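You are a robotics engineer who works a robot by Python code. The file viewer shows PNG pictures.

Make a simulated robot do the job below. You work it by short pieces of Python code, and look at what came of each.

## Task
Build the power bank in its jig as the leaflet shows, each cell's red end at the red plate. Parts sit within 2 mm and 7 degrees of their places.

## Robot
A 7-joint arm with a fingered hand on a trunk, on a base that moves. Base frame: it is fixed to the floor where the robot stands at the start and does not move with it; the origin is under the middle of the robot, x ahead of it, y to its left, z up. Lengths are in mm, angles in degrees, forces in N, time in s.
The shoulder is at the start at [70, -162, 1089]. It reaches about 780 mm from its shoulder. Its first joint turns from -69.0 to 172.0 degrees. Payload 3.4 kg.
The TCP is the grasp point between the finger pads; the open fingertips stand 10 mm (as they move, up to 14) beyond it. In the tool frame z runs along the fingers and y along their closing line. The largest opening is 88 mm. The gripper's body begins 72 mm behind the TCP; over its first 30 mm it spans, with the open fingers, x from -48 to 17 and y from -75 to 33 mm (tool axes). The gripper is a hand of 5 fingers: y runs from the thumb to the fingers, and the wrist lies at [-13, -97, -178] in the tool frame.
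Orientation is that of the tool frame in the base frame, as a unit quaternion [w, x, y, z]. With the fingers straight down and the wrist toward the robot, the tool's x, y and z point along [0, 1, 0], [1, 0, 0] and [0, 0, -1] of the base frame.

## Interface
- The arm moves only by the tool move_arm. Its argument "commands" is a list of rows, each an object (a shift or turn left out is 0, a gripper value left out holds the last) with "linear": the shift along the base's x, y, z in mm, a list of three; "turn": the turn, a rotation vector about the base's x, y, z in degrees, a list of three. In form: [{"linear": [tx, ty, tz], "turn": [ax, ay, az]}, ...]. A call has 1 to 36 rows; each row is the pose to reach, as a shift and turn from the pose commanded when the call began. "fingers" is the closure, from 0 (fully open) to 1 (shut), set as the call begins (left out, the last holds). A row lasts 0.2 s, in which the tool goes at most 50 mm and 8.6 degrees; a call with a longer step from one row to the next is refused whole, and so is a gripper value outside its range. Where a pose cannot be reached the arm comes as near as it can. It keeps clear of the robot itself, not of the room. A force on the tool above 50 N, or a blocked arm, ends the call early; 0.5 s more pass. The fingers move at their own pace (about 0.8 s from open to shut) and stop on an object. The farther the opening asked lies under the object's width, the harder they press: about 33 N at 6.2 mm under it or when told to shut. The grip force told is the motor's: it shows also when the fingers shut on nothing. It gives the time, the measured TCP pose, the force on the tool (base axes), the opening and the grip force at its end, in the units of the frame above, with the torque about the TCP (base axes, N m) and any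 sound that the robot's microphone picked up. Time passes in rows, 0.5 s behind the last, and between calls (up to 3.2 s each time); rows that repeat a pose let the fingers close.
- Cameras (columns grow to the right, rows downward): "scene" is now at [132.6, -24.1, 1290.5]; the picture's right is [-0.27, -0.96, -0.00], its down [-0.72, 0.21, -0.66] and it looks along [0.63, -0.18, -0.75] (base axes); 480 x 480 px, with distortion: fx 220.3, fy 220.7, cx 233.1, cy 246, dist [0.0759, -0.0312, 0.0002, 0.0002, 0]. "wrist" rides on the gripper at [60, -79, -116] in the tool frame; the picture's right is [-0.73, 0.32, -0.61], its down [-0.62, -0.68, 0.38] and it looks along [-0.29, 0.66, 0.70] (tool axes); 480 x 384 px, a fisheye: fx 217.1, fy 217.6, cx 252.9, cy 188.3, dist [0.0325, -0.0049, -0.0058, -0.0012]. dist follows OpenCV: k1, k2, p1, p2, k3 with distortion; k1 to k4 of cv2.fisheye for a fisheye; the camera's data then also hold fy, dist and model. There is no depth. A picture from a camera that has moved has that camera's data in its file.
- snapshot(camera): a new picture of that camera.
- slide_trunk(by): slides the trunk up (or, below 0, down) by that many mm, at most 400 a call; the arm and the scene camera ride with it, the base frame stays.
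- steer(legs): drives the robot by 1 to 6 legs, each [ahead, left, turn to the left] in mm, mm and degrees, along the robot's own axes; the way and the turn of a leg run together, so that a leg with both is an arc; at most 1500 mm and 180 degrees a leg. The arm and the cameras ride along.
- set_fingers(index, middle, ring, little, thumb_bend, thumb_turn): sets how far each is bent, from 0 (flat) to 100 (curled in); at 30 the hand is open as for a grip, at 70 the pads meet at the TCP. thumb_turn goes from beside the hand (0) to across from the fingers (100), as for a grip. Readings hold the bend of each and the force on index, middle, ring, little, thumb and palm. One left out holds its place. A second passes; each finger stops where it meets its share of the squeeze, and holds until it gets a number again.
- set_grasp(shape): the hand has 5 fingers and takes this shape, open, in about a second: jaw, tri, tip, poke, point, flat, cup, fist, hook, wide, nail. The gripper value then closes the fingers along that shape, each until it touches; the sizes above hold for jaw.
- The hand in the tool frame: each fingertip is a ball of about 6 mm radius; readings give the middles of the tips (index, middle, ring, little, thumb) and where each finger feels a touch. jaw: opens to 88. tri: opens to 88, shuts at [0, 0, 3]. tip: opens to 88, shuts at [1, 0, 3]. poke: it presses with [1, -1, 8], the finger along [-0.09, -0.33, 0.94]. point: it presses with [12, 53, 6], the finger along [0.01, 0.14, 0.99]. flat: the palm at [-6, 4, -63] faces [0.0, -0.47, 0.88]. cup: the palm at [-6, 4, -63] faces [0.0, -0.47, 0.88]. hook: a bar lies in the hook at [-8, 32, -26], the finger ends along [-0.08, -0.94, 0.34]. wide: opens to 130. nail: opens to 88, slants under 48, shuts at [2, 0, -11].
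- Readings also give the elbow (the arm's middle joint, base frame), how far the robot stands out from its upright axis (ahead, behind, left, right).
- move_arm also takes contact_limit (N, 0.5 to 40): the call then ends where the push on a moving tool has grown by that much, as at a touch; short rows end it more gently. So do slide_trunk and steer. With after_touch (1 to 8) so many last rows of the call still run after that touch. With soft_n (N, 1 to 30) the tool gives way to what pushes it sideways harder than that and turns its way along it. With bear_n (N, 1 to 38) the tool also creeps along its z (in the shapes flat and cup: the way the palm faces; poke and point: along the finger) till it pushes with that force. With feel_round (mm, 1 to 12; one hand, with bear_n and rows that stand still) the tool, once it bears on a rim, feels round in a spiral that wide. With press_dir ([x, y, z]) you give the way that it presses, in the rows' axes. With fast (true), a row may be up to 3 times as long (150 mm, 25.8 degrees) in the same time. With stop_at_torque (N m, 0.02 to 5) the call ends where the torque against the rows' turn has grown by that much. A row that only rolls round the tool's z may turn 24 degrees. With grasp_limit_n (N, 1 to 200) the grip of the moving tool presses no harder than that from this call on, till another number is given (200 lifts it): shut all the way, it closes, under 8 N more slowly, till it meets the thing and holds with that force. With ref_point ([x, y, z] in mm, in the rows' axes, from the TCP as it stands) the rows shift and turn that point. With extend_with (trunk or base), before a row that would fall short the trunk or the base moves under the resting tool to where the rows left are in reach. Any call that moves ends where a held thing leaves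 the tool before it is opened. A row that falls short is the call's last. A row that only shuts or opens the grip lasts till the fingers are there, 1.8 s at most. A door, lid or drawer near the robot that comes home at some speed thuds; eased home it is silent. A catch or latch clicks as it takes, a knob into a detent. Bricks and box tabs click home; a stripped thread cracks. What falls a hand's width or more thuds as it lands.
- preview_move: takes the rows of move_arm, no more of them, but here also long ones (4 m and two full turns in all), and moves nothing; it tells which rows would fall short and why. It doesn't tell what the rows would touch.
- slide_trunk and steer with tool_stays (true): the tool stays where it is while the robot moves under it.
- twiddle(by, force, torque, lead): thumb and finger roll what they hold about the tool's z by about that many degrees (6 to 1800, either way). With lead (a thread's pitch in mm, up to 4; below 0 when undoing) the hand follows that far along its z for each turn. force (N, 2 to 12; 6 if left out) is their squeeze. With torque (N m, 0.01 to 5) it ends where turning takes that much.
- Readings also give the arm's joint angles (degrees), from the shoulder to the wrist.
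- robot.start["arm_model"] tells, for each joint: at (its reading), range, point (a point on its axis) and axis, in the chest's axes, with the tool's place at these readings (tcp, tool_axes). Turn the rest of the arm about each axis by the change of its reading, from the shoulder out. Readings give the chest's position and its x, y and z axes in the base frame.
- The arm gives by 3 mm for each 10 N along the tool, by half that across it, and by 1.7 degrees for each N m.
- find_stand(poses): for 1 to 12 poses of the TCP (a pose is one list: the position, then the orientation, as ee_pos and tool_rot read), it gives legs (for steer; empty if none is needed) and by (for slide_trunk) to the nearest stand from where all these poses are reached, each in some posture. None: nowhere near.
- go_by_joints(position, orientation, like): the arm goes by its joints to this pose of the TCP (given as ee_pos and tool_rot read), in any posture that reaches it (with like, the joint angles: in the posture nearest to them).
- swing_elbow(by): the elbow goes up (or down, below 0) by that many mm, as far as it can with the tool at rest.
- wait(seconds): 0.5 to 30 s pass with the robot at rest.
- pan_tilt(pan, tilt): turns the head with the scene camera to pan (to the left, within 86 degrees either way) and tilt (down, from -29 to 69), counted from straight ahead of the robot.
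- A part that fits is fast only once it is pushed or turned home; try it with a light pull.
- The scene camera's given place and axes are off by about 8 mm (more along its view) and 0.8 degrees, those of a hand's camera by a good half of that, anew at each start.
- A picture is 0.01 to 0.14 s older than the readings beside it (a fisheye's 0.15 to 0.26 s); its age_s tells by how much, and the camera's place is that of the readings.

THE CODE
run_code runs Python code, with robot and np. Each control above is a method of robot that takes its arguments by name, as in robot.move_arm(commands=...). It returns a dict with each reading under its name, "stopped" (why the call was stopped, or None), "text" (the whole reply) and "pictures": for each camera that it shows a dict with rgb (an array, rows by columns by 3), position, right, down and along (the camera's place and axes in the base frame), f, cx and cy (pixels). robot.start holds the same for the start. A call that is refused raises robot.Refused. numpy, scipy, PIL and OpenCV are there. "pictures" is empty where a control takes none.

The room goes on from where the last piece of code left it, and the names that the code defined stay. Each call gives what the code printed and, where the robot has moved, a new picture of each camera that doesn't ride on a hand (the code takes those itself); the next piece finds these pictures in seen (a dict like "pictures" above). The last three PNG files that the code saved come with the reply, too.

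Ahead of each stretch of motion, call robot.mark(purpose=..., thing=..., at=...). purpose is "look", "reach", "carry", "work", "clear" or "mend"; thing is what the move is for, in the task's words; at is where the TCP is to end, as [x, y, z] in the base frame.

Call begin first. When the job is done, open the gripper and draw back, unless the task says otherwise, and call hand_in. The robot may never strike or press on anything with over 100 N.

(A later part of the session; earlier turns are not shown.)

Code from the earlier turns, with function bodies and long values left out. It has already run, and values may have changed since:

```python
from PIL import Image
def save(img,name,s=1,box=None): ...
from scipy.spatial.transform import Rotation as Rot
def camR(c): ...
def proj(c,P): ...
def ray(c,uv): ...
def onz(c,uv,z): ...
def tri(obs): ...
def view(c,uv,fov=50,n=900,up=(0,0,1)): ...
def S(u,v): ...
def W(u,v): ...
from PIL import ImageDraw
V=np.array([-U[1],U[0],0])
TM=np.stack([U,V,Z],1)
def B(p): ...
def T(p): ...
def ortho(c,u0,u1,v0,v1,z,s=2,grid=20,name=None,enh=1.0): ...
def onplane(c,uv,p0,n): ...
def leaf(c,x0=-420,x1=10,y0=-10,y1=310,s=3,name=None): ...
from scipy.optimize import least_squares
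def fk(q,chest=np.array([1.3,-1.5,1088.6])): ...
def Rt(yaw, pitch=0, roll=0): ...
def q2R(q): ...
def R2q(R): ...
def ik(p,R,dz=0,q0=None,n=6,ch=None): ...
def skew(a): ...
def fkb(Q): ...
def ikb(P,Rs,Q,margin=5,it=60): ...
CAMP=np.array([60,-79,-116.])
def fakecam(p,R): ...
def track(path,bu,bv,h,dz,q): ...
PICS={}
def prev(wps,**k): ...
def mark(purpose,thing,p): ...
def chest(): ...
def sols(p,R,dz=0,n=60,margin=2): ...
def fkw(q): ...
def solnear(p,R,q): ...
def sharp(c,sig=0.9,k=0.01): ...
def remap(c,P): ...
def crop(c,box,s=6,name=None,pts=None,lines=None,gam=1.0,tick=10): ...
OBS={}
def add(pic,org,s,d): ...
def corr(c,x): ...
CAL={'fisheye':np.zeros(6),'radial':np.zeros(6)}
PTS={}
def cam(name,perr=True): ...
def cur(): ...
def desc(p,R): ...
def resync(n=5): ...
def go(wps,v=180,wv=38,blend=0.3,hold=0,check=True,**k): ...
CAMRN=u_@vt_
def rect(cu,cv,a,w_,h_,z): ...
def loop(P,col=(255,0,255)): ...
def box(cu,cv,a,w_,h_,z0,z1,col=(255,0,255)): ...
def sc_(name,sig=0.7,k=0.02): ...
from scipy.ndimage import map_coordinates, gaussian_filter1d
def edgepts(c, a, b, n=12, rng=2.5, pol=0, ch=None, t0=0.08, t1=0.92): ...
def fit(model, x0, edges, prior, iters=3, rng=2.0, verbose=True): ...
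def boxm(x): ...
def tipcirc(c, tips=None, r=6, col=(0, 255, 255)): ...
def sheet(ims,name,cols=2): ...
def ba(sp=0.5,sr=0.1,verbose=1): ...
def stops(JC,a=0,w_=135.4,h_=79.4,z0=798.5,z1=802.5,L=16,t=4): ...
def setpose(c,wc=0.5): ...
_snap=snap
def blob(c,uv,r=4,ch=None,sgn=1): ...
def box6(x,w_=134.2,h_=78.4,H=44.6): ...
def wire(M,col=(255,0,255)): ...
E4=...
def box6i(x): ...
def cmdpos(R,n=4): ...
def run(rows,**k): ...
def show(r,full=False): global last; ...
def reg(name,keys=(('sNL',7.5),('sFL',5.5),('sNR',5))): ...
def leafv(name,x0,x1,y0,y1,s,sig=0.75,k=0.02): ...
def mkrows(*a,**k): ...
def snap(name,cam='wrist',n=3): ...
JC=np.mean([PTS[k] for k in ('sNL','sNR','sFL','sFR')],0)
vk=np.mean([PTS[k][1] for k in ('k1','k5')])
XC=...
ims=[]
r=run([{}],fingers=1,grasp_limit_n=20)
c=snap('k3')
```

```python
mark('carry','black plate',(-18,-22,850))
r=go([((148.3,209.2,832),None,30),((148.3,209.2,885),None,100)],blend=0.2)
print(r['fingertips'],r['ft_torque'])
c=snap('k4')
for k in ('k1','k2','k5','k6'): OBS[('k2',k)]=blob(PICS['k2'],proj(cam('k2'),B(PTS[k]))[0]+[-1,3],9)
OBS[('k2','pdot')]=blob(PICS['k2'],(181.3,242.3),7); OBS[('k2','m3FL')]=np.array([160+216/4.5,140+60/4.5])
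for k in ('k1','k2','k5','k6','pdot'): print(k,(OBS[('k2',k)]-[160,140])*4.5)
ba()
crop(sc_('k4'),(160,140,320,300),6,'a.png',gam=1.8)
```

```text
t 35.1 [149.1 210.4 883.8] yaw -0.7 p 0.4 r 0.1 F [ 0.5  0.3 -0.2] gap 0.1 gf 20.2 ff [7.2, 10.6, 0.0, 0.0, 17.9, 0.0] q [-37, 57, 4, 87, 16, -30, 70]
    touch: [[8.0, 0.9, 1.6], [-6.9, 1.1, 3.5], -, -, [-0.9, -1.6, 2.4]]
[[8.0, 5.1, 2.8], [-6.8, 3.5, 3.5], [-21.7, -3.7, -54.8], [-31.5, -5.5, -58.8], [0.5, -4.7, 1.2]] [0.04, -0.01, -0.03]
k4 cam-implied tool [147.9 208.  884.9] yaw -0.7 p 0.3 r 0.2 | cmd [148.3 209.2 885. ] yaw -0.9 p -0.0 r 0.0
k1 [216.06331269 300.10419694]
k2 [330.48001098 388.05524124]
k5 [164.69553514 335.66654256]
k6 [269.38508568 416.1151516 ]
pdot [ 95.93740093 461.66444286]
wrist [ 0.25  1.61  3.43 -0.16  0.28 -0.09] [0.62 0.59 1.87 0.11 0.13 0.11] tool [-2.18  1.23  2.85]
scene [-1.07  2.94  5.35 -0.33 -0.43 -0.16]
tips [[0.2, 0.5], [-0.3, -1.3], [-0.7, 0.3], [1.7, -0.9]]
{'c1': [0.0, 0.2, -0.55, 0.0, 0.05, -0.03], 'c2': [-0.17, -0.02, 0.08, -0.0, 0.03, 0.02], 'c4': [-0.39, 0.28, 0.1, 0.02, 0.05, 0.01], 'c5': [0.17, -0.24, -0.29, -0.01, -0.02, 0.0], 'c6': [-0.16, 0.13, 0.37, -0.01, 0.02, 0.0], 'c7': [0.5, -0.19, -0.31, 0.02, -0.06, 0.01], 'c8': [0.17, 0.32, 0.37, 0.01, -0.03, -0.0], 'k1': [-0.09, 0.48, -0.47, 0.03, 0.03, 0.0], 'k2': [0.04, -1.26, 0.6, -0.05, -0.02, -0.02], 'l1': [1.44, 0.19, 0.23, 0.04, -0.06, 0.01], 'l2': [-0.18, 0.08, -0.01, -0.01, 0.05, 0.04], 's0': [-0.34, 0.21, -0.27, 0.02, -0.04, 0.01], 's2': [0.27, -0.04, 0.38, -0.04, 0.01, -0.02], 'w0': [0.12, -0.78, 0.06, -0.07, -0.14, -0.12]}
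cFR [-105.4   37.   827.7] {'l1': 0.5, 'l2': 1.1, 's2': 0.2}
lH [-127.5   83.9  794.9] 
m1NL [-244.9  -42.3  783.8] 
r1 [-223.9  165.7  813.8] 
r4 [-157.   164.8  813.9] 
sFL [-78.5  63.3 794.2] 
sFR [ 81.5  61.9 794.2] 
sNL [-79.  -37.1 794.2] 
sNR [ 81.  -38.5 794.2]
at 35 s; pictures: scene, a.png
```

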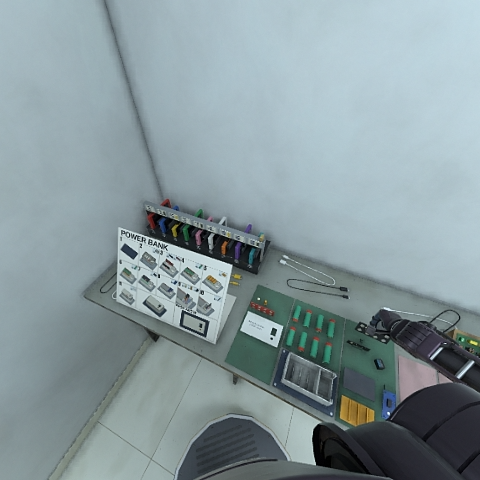

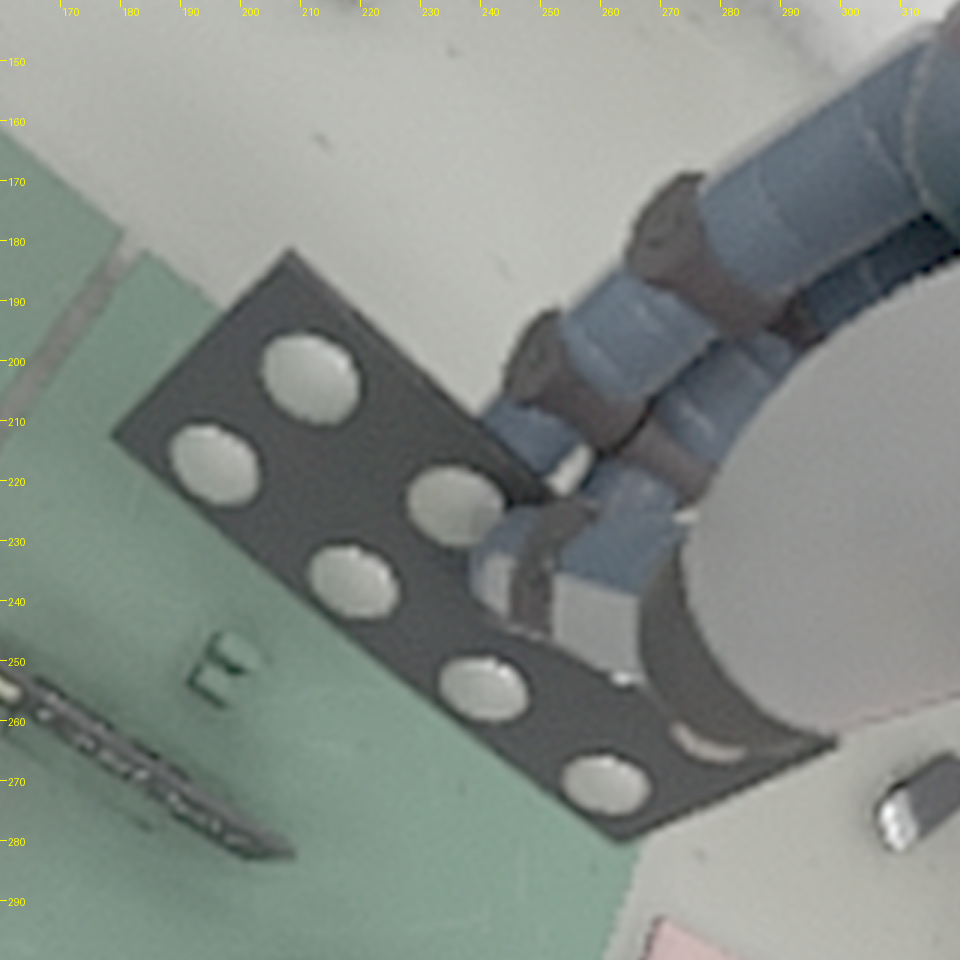

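```python
def tcam(c):
    d=dict(c); d['position']=CAMP.astype(float); d['right'],d['down'],d['along']=CAMRN; return corr(d,CAL['fisheye'])
# plate frame: origin at the middle of the top edge on the contact face; x to the right seen from the contacts, y into the plate, z up
PW,PH=89.8,37.8; PZ1,PZ2=-10.0,-29.6
def plate_pts(x=None):
    d={}
    for i,u in enumerate((-33.4,-11.13,11.13,33.4)): d[i+1]=np.array([u,-0.2,PZ1]); d[i+5]=np.array([u,-0.2,PZ2])
    d.update(TL=np.array([-PW/2,0,0]),TR=np.array([PW/2,0,0]),BL=np.array([-PW/2,0,-PH]),BR=np.array([PW/2,0,-PH])); return d
RP0=np.array([[-1,0,0],[0,1,0],[0,0,-1.]])
def pose_of(x): return x[:3],RP0@Rot.from_euler('ZYX',x[3:6],degrees=True).as_matrix()
def plate_fit(name,x0,ids=(1,5,6,7,8),verbose=True):
    c=PICS[name]; tc=tcam(c); M=plate_pts(); x=np.array(x0,float)
    class Fake(dict): pass
    for it in range(4):
        p,R=pose_of(x); ob={i:blob(c,proj(tc,p+R@M[i])[0],10.5 if i<5 else 9.5) for i in ids}
        # edges, found in a camera whose "world" is the tool frame
        ec=dict(tc); ed=[]
        for a,b,o in (('TL','BL',{}),('BL','BR',{}),('BR','TR',dict(t1=0.75))):
            A=p+R@M[a];Bq=p+R@M[b]
            for t,uv,nn,g in edgepts(ec,T(A),T(Bq),n=10,rng=3,**o): ed.append((M[a]+(M[b]-M[a])*t,uv,nn))
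        def f(x):
            p,R=pose_of(x); r=[(proj(tc,p+R@M[i])[0]-ob[i])/0.2 for i in ids]
            r.append(np.array([(proj(tc,p+R@P)[0]-uv)@nn/0.6 for P,uv,nn in ed]))
            g=R.T@(np.array([0,0,2.5])-p); r.append([(g[1]-0.9)/0.7])
            return np.concatenate(r)
        o=least_squares(f,x,loss='soft_l1'); x=o.x
    p,R=pose_of(x)
    if verbose: print(name,'plate',x.round(2),'res dots',np.abs(o.fun[:2*len(ids)]*.2).max().round(2),'edges',(o.fun[2*len(ids):-1]*.6).round(1)[::3],'grip y',(R.T@(np.array([0,0,2.5])-p)).round(1))
    return x
c=PICS['k4']; tc=tcam(c); M=plate_pts()
ob={1:(311,378),2:(455,505),5:(215,465),6:(354,582),7:(484,688),8:(606,784),'BL':(109,436),'BR':(623,845),'TL':(289,250),'TR':(840,742)}
def f(x):
    p,R=pose_of(x); return np.concatenate([proj(tc,p+R@M[k])[0]-(np.array([160,140])+np.array(v)/6) for k,v in ob.items()])
o=least_squares(f,[0,0,-3,0,0,0]); print(o.x.round(2),o.fun.round(1))
xk=plate_fit('k4',o.x)
```

```text
[ -2.08   0.46  -4.44  -4.26  -0.27 -18.11] [ 0.  -0.2  0.4  0.2 -0.  -0.1 -0.   0.   0.3  0.2  0.2 -0.1 -0.  -0.3
 -0.1  0.3 -0.3  0.3 -0.3 -0.2]
k4 plate [ -2.15   0.46  -4.29  -5.05  -0.34 -18.47] res dots 1.87 edges [-0.2 -0.3 -0.1 -0.1  2.7  2.6  0.2  0.4 -0.  -0.2] grip y [-2.1  1.5 -6.6]
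at 35 s; pictures: none, as the robot has not moved
```

```python
xk=o.x.copy()
CA=-0.42; CC=np.array([1.2,12.6,793.3]); RIM=838.0
def Rz(a): return Rot.from_euler('z',a,degrees=True).as_matrix()
def C2T(p): return np.array([CC[0],CC[1],0])+Rz(CA)@np.array(p,float)
def toolfor(pT,RT,p_in,R_in):
    R=TM@RT@R_in.T; return T(B(pT)-R@p_in),R
SLU=-19.5; SLV=35.35
def plate_target(side,zb,du=0,dv=0,da=0):
    # side -1: front slot, +1: back slot
    return C2T([SLU+du,side*(SLV-0.9)+dv,zb+PH]),Rz(CA+da+(180 if side<0 else 0))
pt,Rg=toolfor(*plate_target(-1,RIM+6),*pose_of(xk)); print(desc(B(pt),Rg))
print(sols(pt,Rg)); print(sols(pt-[0,0,35],Rg))
prev([((80,110,895),Rt(85,0)),(pt+[0,0,8],Rg),(pt-[0,0,35],None)],v=200,wv=40,blend=0.3)
```

```text
[-16.5 -22.5 877.4] yaw -176.3 p -18.1 r -1.0
[[66, 47, -143, 81, -31, 55, 23], [61, 50, -133, 81, 141, -58, -151], [54, 54, -120, 81, -48, 63, 34], [48, 55, -111, 81, 126, -66, -143], [36, 57, -91, 81, -64, 73, 41], [27, 56, -76, 81, 109, -79, -136], [63, -4, 137, 81, -109, -79, 141], [67, -1, 144, 81, 64, 74, -37]]
[[59, 42, -142, 71, -25, 57, 17], [54, 46, -129, 71, 143, -60, -156], [49, 48, -120, 71, -44, 63, 28], [40, 50, -103, 71, 124, -69, -147], [37, 51, -97, 71, -59, 71, 35], [26, 50, -78, 71, 110, -78, -142], [58, -2, 138, 71, -108, -79, 146], [60, 0, 144, 71, 66, 75, -33]]
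26 rows: every row is in reach
fingertips at the last pose, as now bent (base frame): [[448.0, -89.0, 841.0], [454.0, -75.0, 840.0], [483.0, -71.0, 894.0], [488.0, -63.0, 898.0], [459.0, -84.0, 840.0]]
at 35 s; pictures: scene
```

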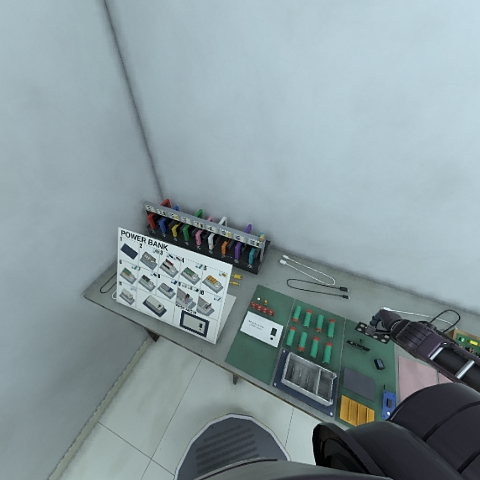

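```python
mark('carry','black plate',pt-[0,0,33])
r=go([((80,110,895),Rt(85,0)),(pt+[0,0,10],Rg),(pt,None,40)],v=200,wv=40,blend=0.3)
print(r['fingertips'])
c=snap('k5')
def wplate(c,x,col=(0,255,255),t=1.8):
    p,R=pose_of(x); M=plate_pts(); cc=c
    Rw=camR(cc).T@camR(tcam(c)); pw=cc['position']-Rw@tcam(c)['position']
    f=lambda P:T(pw+Rw@(p+R@P))
    return {k:f(M[k]) for k in M},TM.T@Rw@R
XC=np.array([CC[0],CC[1],CC[2],CA,0,0,134.4,78.2,44.7])
Wp,Rp=wplate(cam('k5'),xk)
im=crop(sc_('k5'),(100,100,380,384),4,'a.png',gam=1.3,lines=wire(box6(XC))+loop([Wp[k] for k in ('TL','TR','BR','BL')],(0,255,255)),pts=list(PTS.values()))
save(sc_('k5')['rgb'],'b.png',2)
```

```text
t 40.8 [-15.6 -22.6 877.5] yaw -176.4 p -18.1 r -1.0 F [-0.5 -0.2 -1. ] gap 0.1 gf 19.9 ff [8.4, 9.3, 0.0, 0.1, 17.9, 0.0] q [27, 56, -76, 82, -71, 78, 44]
    touch: [[7.7, 1.1, 2.6], [-6.4, -0.3, 1.6], -, -, [-0.3, -1.7, 2.4]]
[[8.0, 5.1, 2.8], [-6.8, 2.1, 1.9], [-21.7, -3.7, -54.8], [-31.5, -5.5, -58.8], [1.2, -4.9, 0.9]]
k5 cam-implied tool [-15.5 -23.9 879.7] yaw -176.3 p -18.0 r -0.9 | cmd [-16.5 -22.5 877.4] yaw -176.3 p -18.1 r -1.0
at 41 s; pictures: scene, a.png, b.png
```

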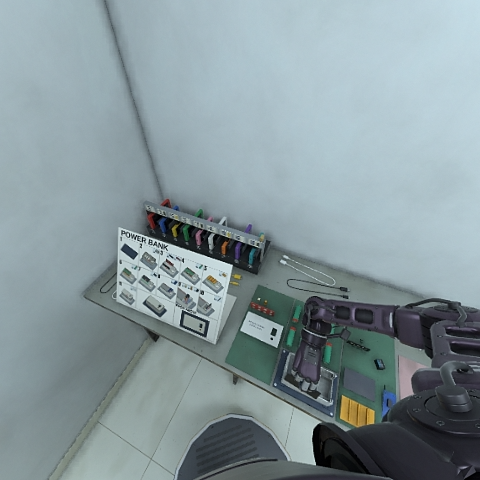

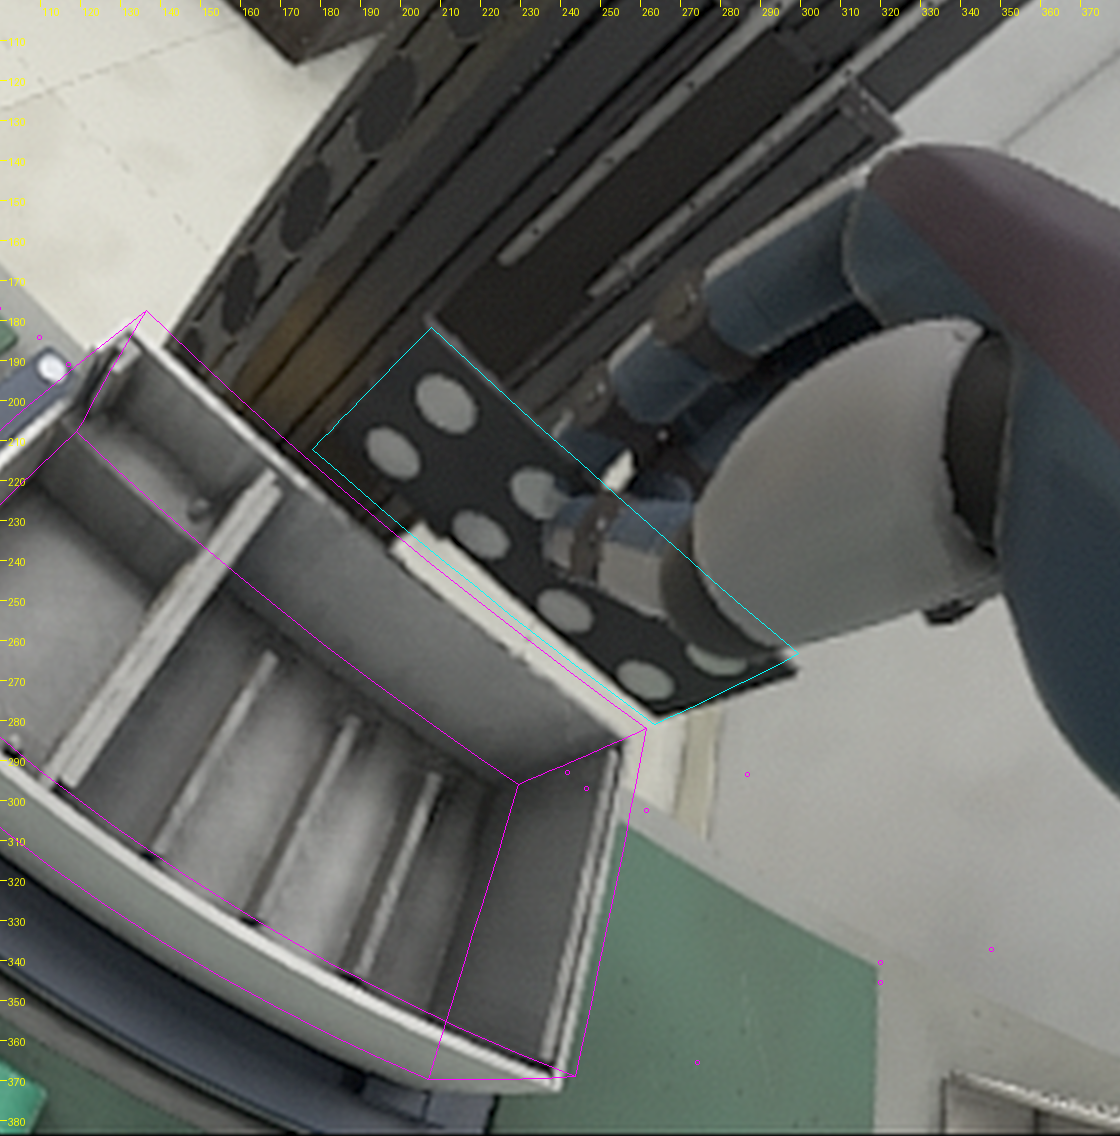

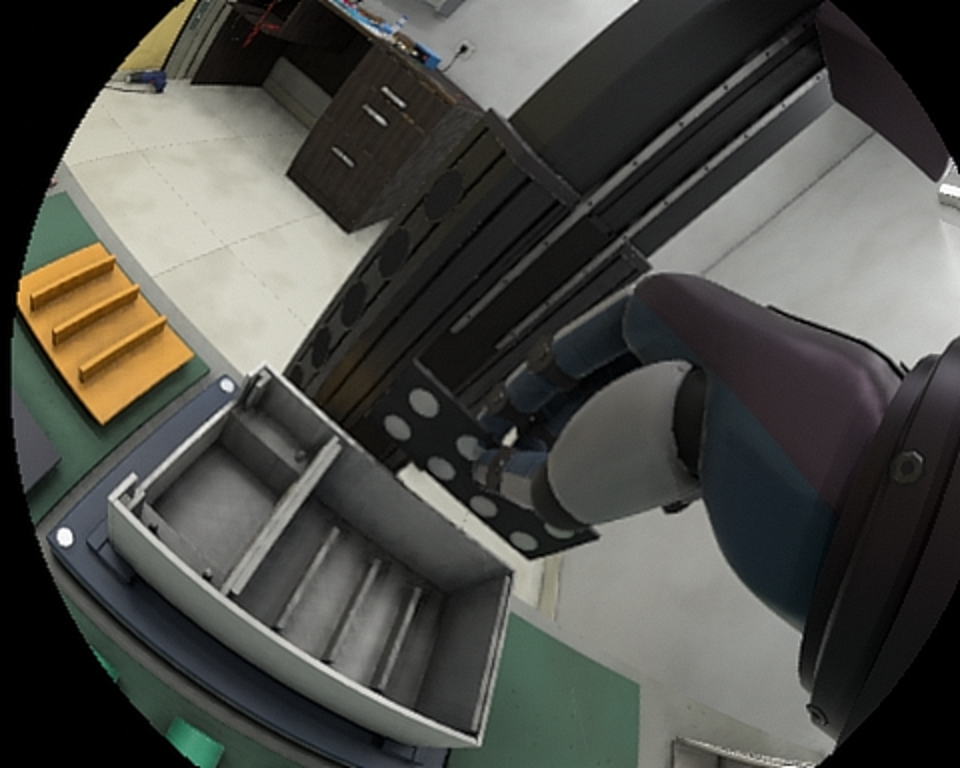

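```python
OBS[('k5','sNR')]=blob(PICS['k5'],(113,192),5); OBS[('k5','sFR')]=blob(PICS['k5'],(32.5,268.5),7)
crop(sc_('k5'),(5,110,185,310),6,'a.png',gam=1.2)
crop(sc_('k5'),(180,260,340,384),7,'b.png',gam=1.2)
```

```text
at 41 s; pictures: a.png, b.png
```

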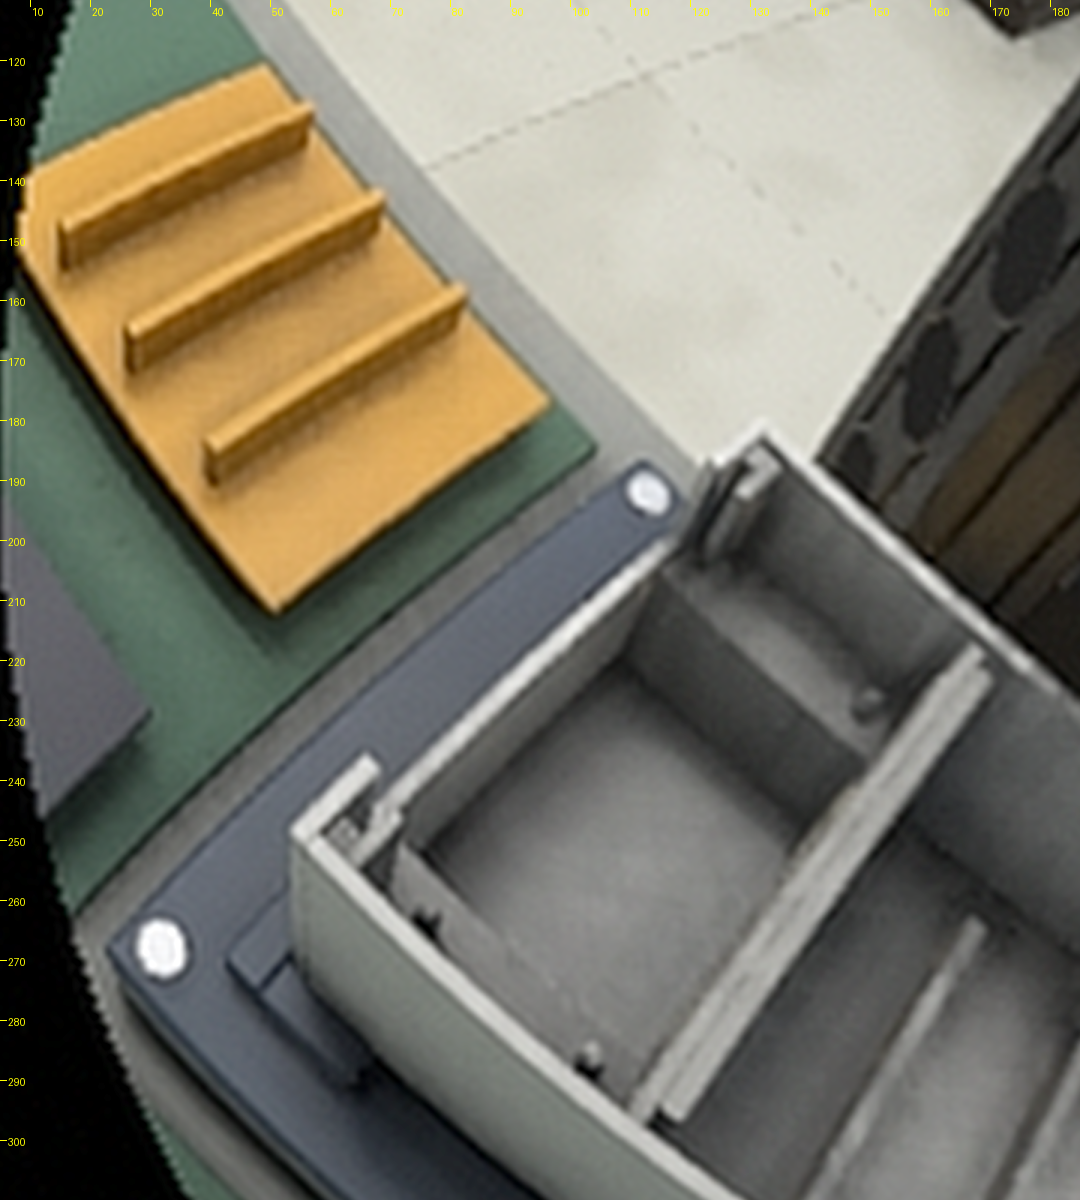

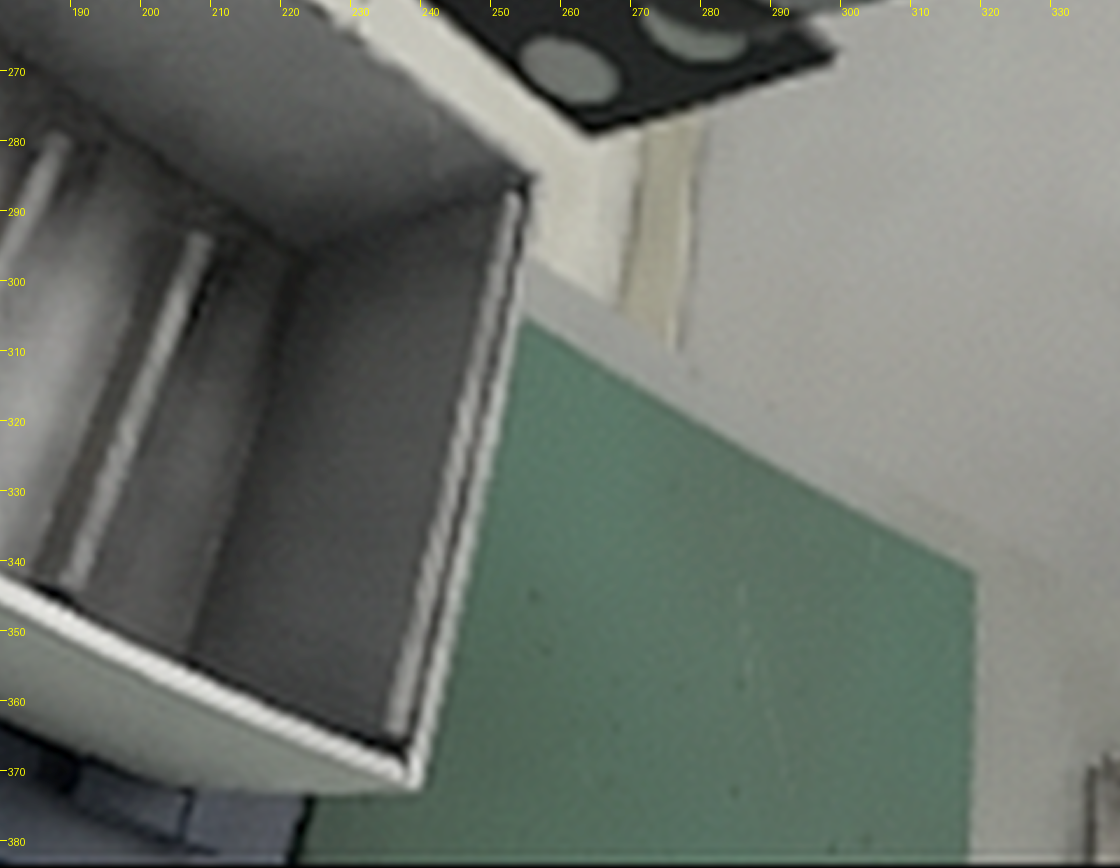

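```python
add('k5',(5,110),6,dict(pNL=(552,403),pFL=(277,614),pNR=(266,62),m3NL=(598,449),tNR=(762,418),tFR=(288,829)))
add('k5',(180,260),7,dict(m1NL=(977,572),tFL=(420,791)))
add('c8',(90,110),4.5,dict(tFL=(450,173),tNR=(860,941),pNL=(803,1022),pFL=(874,801),pFR=(1064,906),m3NL=(744,1036),lNR=(268,141),lH=(243,21)))
ba(sp=0.7)
print(PTS['tNR'].round(1),PTS['tFL'].round(1),[ (k,PTS[k].round(1).tolist()) for k in ('pNL','pNR','pFL','pFR')])
JC=np.mean([PTS[k] for k in ('sNL','sNR','sFL','sFR')],0); d=PTS['sNR']+PTS['sFR']-PTS['sNL']-PTS['sFL']; print(JC,np.degrees(np.arctan2(d[1],d[0])))
E8=[('c8','tNL','tFL'),('c8','bNL','bNR',dict(t1=0.5)),('c8','bNL','tNL'),('c8','tFL','tFR',dict(t1=0.75)),('c8','tNR','bNR'),('c8','tNR','tFR',dict(t0=0.02,t1=0.1,n=3))]
E5=[('k5','tNL','tNR',dict(t0=0.62,t1=0.9)),('k5','tFL','tNL',dict(t1=0.7,pol=0)),('k5','bFL','bFR',dict(t0=0.2,t1=0.8)),('k5','tFR','bFR',dict(t1=0.7)),('k5','tFL','bFL',dict(t1=0.7)),('k5','tFR','tNR',dict(t0=0.02,t1=0.1,n=3))]
XC=fit(box6,[JC[0],JC[1],JC[2]-0.9,CA,0,0,134.4,78.2,44.7],E8+E5,[3,3,3,2,.05,.05,1,1,1],rng=1.8,iters=4)
crop(sc_('k5'),(20,160,310,384),4.5,'a.png',gam=1.3,lines=wire(box6(XC)))
```

```text
wrist [ 0.34  1.11  5.61 -0.02  0.27 -0.03] [0.53 0.51 0.66 0.11 0.12 0.09] tool [-2.56  3.04  4.13]
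scene [-0.43  1.85  6.95 -0.24 -0.47 -0.14]
tips [[0.2, 0.5], [-0.2, -1.1], [-0.4, 0.5], [0.9, 1.1]]
{'c1': [-0.11, 0.19, -0.7, -0.03, 0.06, -0.03], 'c2': [-0.33, -0.12, 0.1, -0.01, 0.03, 0.02], 'c4': [-0.42, 0.28, 0.04, -0.0, 0.03, 0.04], 'c5': [0.29, -0.27, -0.38, -0.01, -0.01, 0.01], 'c6': [-0.12, 0.15, 0.37, -0.01, 0.01, 0.01], 'c7': [0.66, -0.22, -0.41, 0.02, -0.04, 0.02], 'c8': [0.15, 0.11, 0.5, 0.02, -0.03, 0.02], 'k1': [0.03, 0.59, -0.64, 0.02, 0.01, -0.0], 'k2': [0.12, -1.16, 0.86, -0.02, -0.02, -0.01], 'k5': [-0.14, -0.02, 0.26, 0.06, -0.02, -0.07], 'l1': [1.75, 0.57, 0.38, 0.05, -0.0, -0.02], 'l2': [-0.34, 0.19, 0.03, -0.02, 0.06, 0.06], 's0': [-0.45, 0.27, -0.46, 0.02, -0.05, 0.02], 's2': [0.4, -0.05, 0.72, -0.04, 0.01, -0.03], 'w0': [0.38, -0.79, -0.01, -0.06, -0.1, -0.12]}
lH [-126.8   85.4  793.3] 
m1NL [-244.4  -41.   782.2] 
m3NL [ 96.  -44.1 782. ] {'c4': 1.1, 'c8': 0.4, 'k5': 0.4, 's0': 0.2, 'w0': 0.1}
r1 [-223.3  167.3  812. ] 
r4 [-156.4  166.3  812.3] 
sFL [-77.8  64.7 792.9] 
sFR [ 82.8  63.2 792.9] 
sNL [-78.3 -35.6 792.9] 
sNR [ 82.  -36.9 792.8] 
[ 69.  -24.8 837.3] [-63.7  53.9 836.9] [('pNL', [103.8, -36.6, 791.0]), ('pNR', [189.3, -38.0, 791.5]), ('pFL', [103.5, 21.1, 792.1]), ('pFR', [190.9, 21.5, 791.2])]
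[  2.18126787  13.84922425 792.85506422] -0.5194383602432304
fit [  2.15  14.17 791.89  -0.56  -0.1   -0.   133.99  77.91  44.62]
   [('c8', 'tNL', 'tFL', 12, 0.3), ('c8', 'bNL', 'bNR', 12, 0.0), ('c8', 'bNL', 'tNL', 12, -0.0), ('c8', 'tFL', 'tFR', 12, 0.15), ('c8', 'tNR', 'bNR', 12, -0.1), ('c8', 'tNR', 'tFR', 1, -0.02), ('k5', 'tNL', 'tNR', 12, -0.1), ('k5', 'tFL', 'tNL', 12, 0.4), ('k5', 'bFL', 'bFR', 12, 0.01), ('k5', 'tFR', 'bFR', 12, -0.01), ('k5', 'tFL', 'bFL', 11, -0.0), ('k5', 'tFR', 'tNR', 3, 0.23)]
at 41 s; pictures: a.png
```

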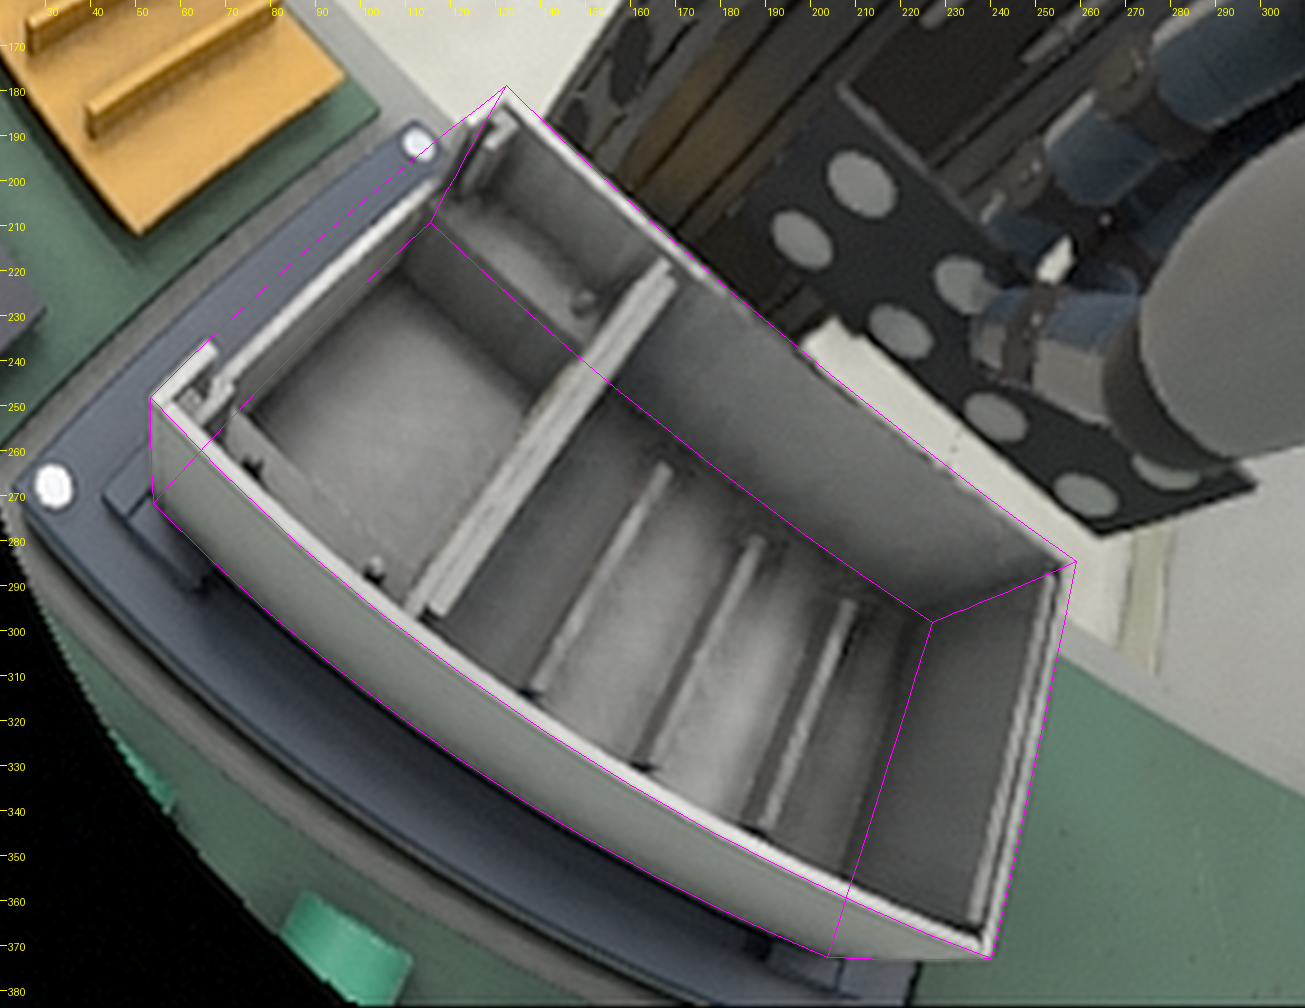

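```python
CA=-0.54; CC=np.array([2.15,14.1,791.9]); RIM=836.5
def T2C(p): return (np.array(p,float)-[CC[0],CC[1],0])@Rz(CA)
def orthoC(c,u0,u1,v0,v1,z,s=10,grid=5,name=None,enh=1.0,lines=None):
    us=u0+(np.arange(int((u1-u0)*s))+.5)/s; vs=v1-(np.arange(int((v1-v0)*s))+.5)/s
    X,Y=np.meshgrid(us,vs); P=B(np.stack([X,Y,np.full_like(X,z)],-1)@Rz(CA).T+[CC[0],CC[1],0])
    im=remap(c,P); im=Image.fromarray((255*(im/255.)**(1/enh)).astype(np.uint8)); d=ImageDraw.Draw(im)
    for u in np.arange(np.ceil(u0/grid)*grid,u1,grid):
        d.text(((u-u0)*s+2,0),str(int(u)),fill=(255,255,0))
        for v in np.arange(np.ceil(v0/grid)*grid,v1,grid):
            x,y=(u-u0)*s,(v1-v)*s; d.line([x-2,y,x+2,y],fill=(255,0,255)); d.line([x,y-2,x,y+2],fill=(255,0,255))
    for v in np.arange(np.ceil(v0/grid)*grid,v1,grid): d.text((0,(v1-v)*s-5),str(int(v)),fill=(255,255,0))
    for L in (lines or []): d.line([((L[0][0]-u0)*s,(v1-L[0][1])*s),((L[1][0]-u0)*s,(v1-L[1][1])*s)],fill=L[2])
    if name: im.save(name)
    return im
orthoC(sc_('k5'),-72,72,-45,45,RIM-1,10,5,'a.png')
orthoC(sc_('c8'),-72,72,-45,45,RIM-1,10,5,'b.png')
def blob2(c,uv,r,sgn=1,ch=None):
    # centre of the connected bright patch around uv
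    from scipy import ndimage as ni
    g=(c['raw'].mean(2) if ch is None else c['raw']@np.array(ch,float))*sgn; S_=4
    xs=uv[0]+np.arange(-r*S_,r*S_+1)/S_; ys=uv[1]+np.arange(-r*S_,r*S_+1)/S_; X,Y=np.meshgrid(xs,ys)
    v=map_coordinates(g,[Y,X],order=1); n=len(xs)//2; hi=np.median(v[n-2*S_:n+2*S_,n-2*S_:n+2*S_]); lo=np.percentile(v,10)
    m=v>(hi+lo)/2; m=ni.binary_opening(m,iterations=3); lab,_=ni.label(m); m=ni.binary_fill_holes(lab==lab[n,n]) if lab[n,n] else m*False
    if not m.any(): return np.array(uv),False
    ok=not(m[0].any() or m[-1].any() or m[:,0].any() or m[:,-1].any())
    return np.array([X[m].mean(),Y[m].mean()]),ok
def plate_fit(name,x0,ids=(1,5,6,7,8),extra={},ch=None,verbose=True):
    c=PICS[name]; tc=tcam(c); M=plate_pts(); x=np.array(x0,float)
    for it in range(3):
        p,R=pose_of(x); ob={}
        for i in ids:
            uv,ok=blob2(c,proj(tc,p+R@M[i])[0],11,ch=ch)
            if ok: ob[i]=uv
        def f(x):
            p,R=pose_of(x); r=[(proj(tc,p+R@M[i])[0]-ob[i])/0.2 for i in ob]+[(proj(tc,p+R@M[i])[0]-extra[i])/0.5 for i in extra]
            g=R.T@(np.array([0,0,2.5])-p); r.append([(g[1]-0.9)/1.5])
            return np.concatenate(r)
        o=least_squares(f,x,loss='soft_l1'); x=o.x
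    p,R=pose_of(x)
    if verbose: print(name,'plate',x.round(2),list(ob),'res',(o.fun[:-1]*.2).round(1),'grip',(R.T@(np.array([0,0,2.5])-p)).round(1))
    return x
def plate_report(name,x):
    Wp,Rp=wplate(cam(name),x); print({k:T2C(Wp[k]).round(1).tolist() for k in ('BL','BR','TL','TR')}); return Wp,Rp
xk4=plate_fit('k4',xk+[0,2,1,0,0,0],extra={k:np.array([160,140])+np.array(ob[k])/6 for k in ('BL','BR','TL')})
xk5=plate_fit('k5',xk4+[0,0,0,-2,0,2],extra={'BR':np.array([180+591/7,260+140/7]),'TR':np.array([180+840/7,260+56/7])})
Wp,Rp=plate_report('k5',xk5)
crop(sc_('k5'),(150,160,310,300),8,'c.png',gam=2,lines=loop([Wp[k] for k in ('TL','TR','BR','BL')],(0,255,255)),pts=[Wp[i] for i in range(1,9)])
```

```text
k4 plate [ -2.74   1.98  -3.21  -4.39  -0.34 -18.07] [1, 5, 6, 7, 8] res [ 0.1 -0.  -0.  -0.  -0.1  0.   0.   0.1  0.1 -0.1  0.  -0.2 -0.   0.1
 -0.1  0.1] grip [-2.6 -0.3 -6.1]
k5 plate [-1.51  0.04 -3.39 -8.41 -2.73 -8.54] [1, 5, 6, 7, 8] res [ 0.1  0.  -0.   0.  -0.2 -0.1  0.1  0.1  0.1 -0.1  0.   0.1 -0.4  0.1] grip [-1.8  0.6 -5.8]
{'BL': [24.6, -46.4, 843.3], 'BR': [-64.9, -39.0, 844.9], 'TL': [25.7, -40.3, 880.6], 'TR': [-63.8, -32.9, 882.2]}
at 41 s; pictures: a.png, b.png, c.png
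```

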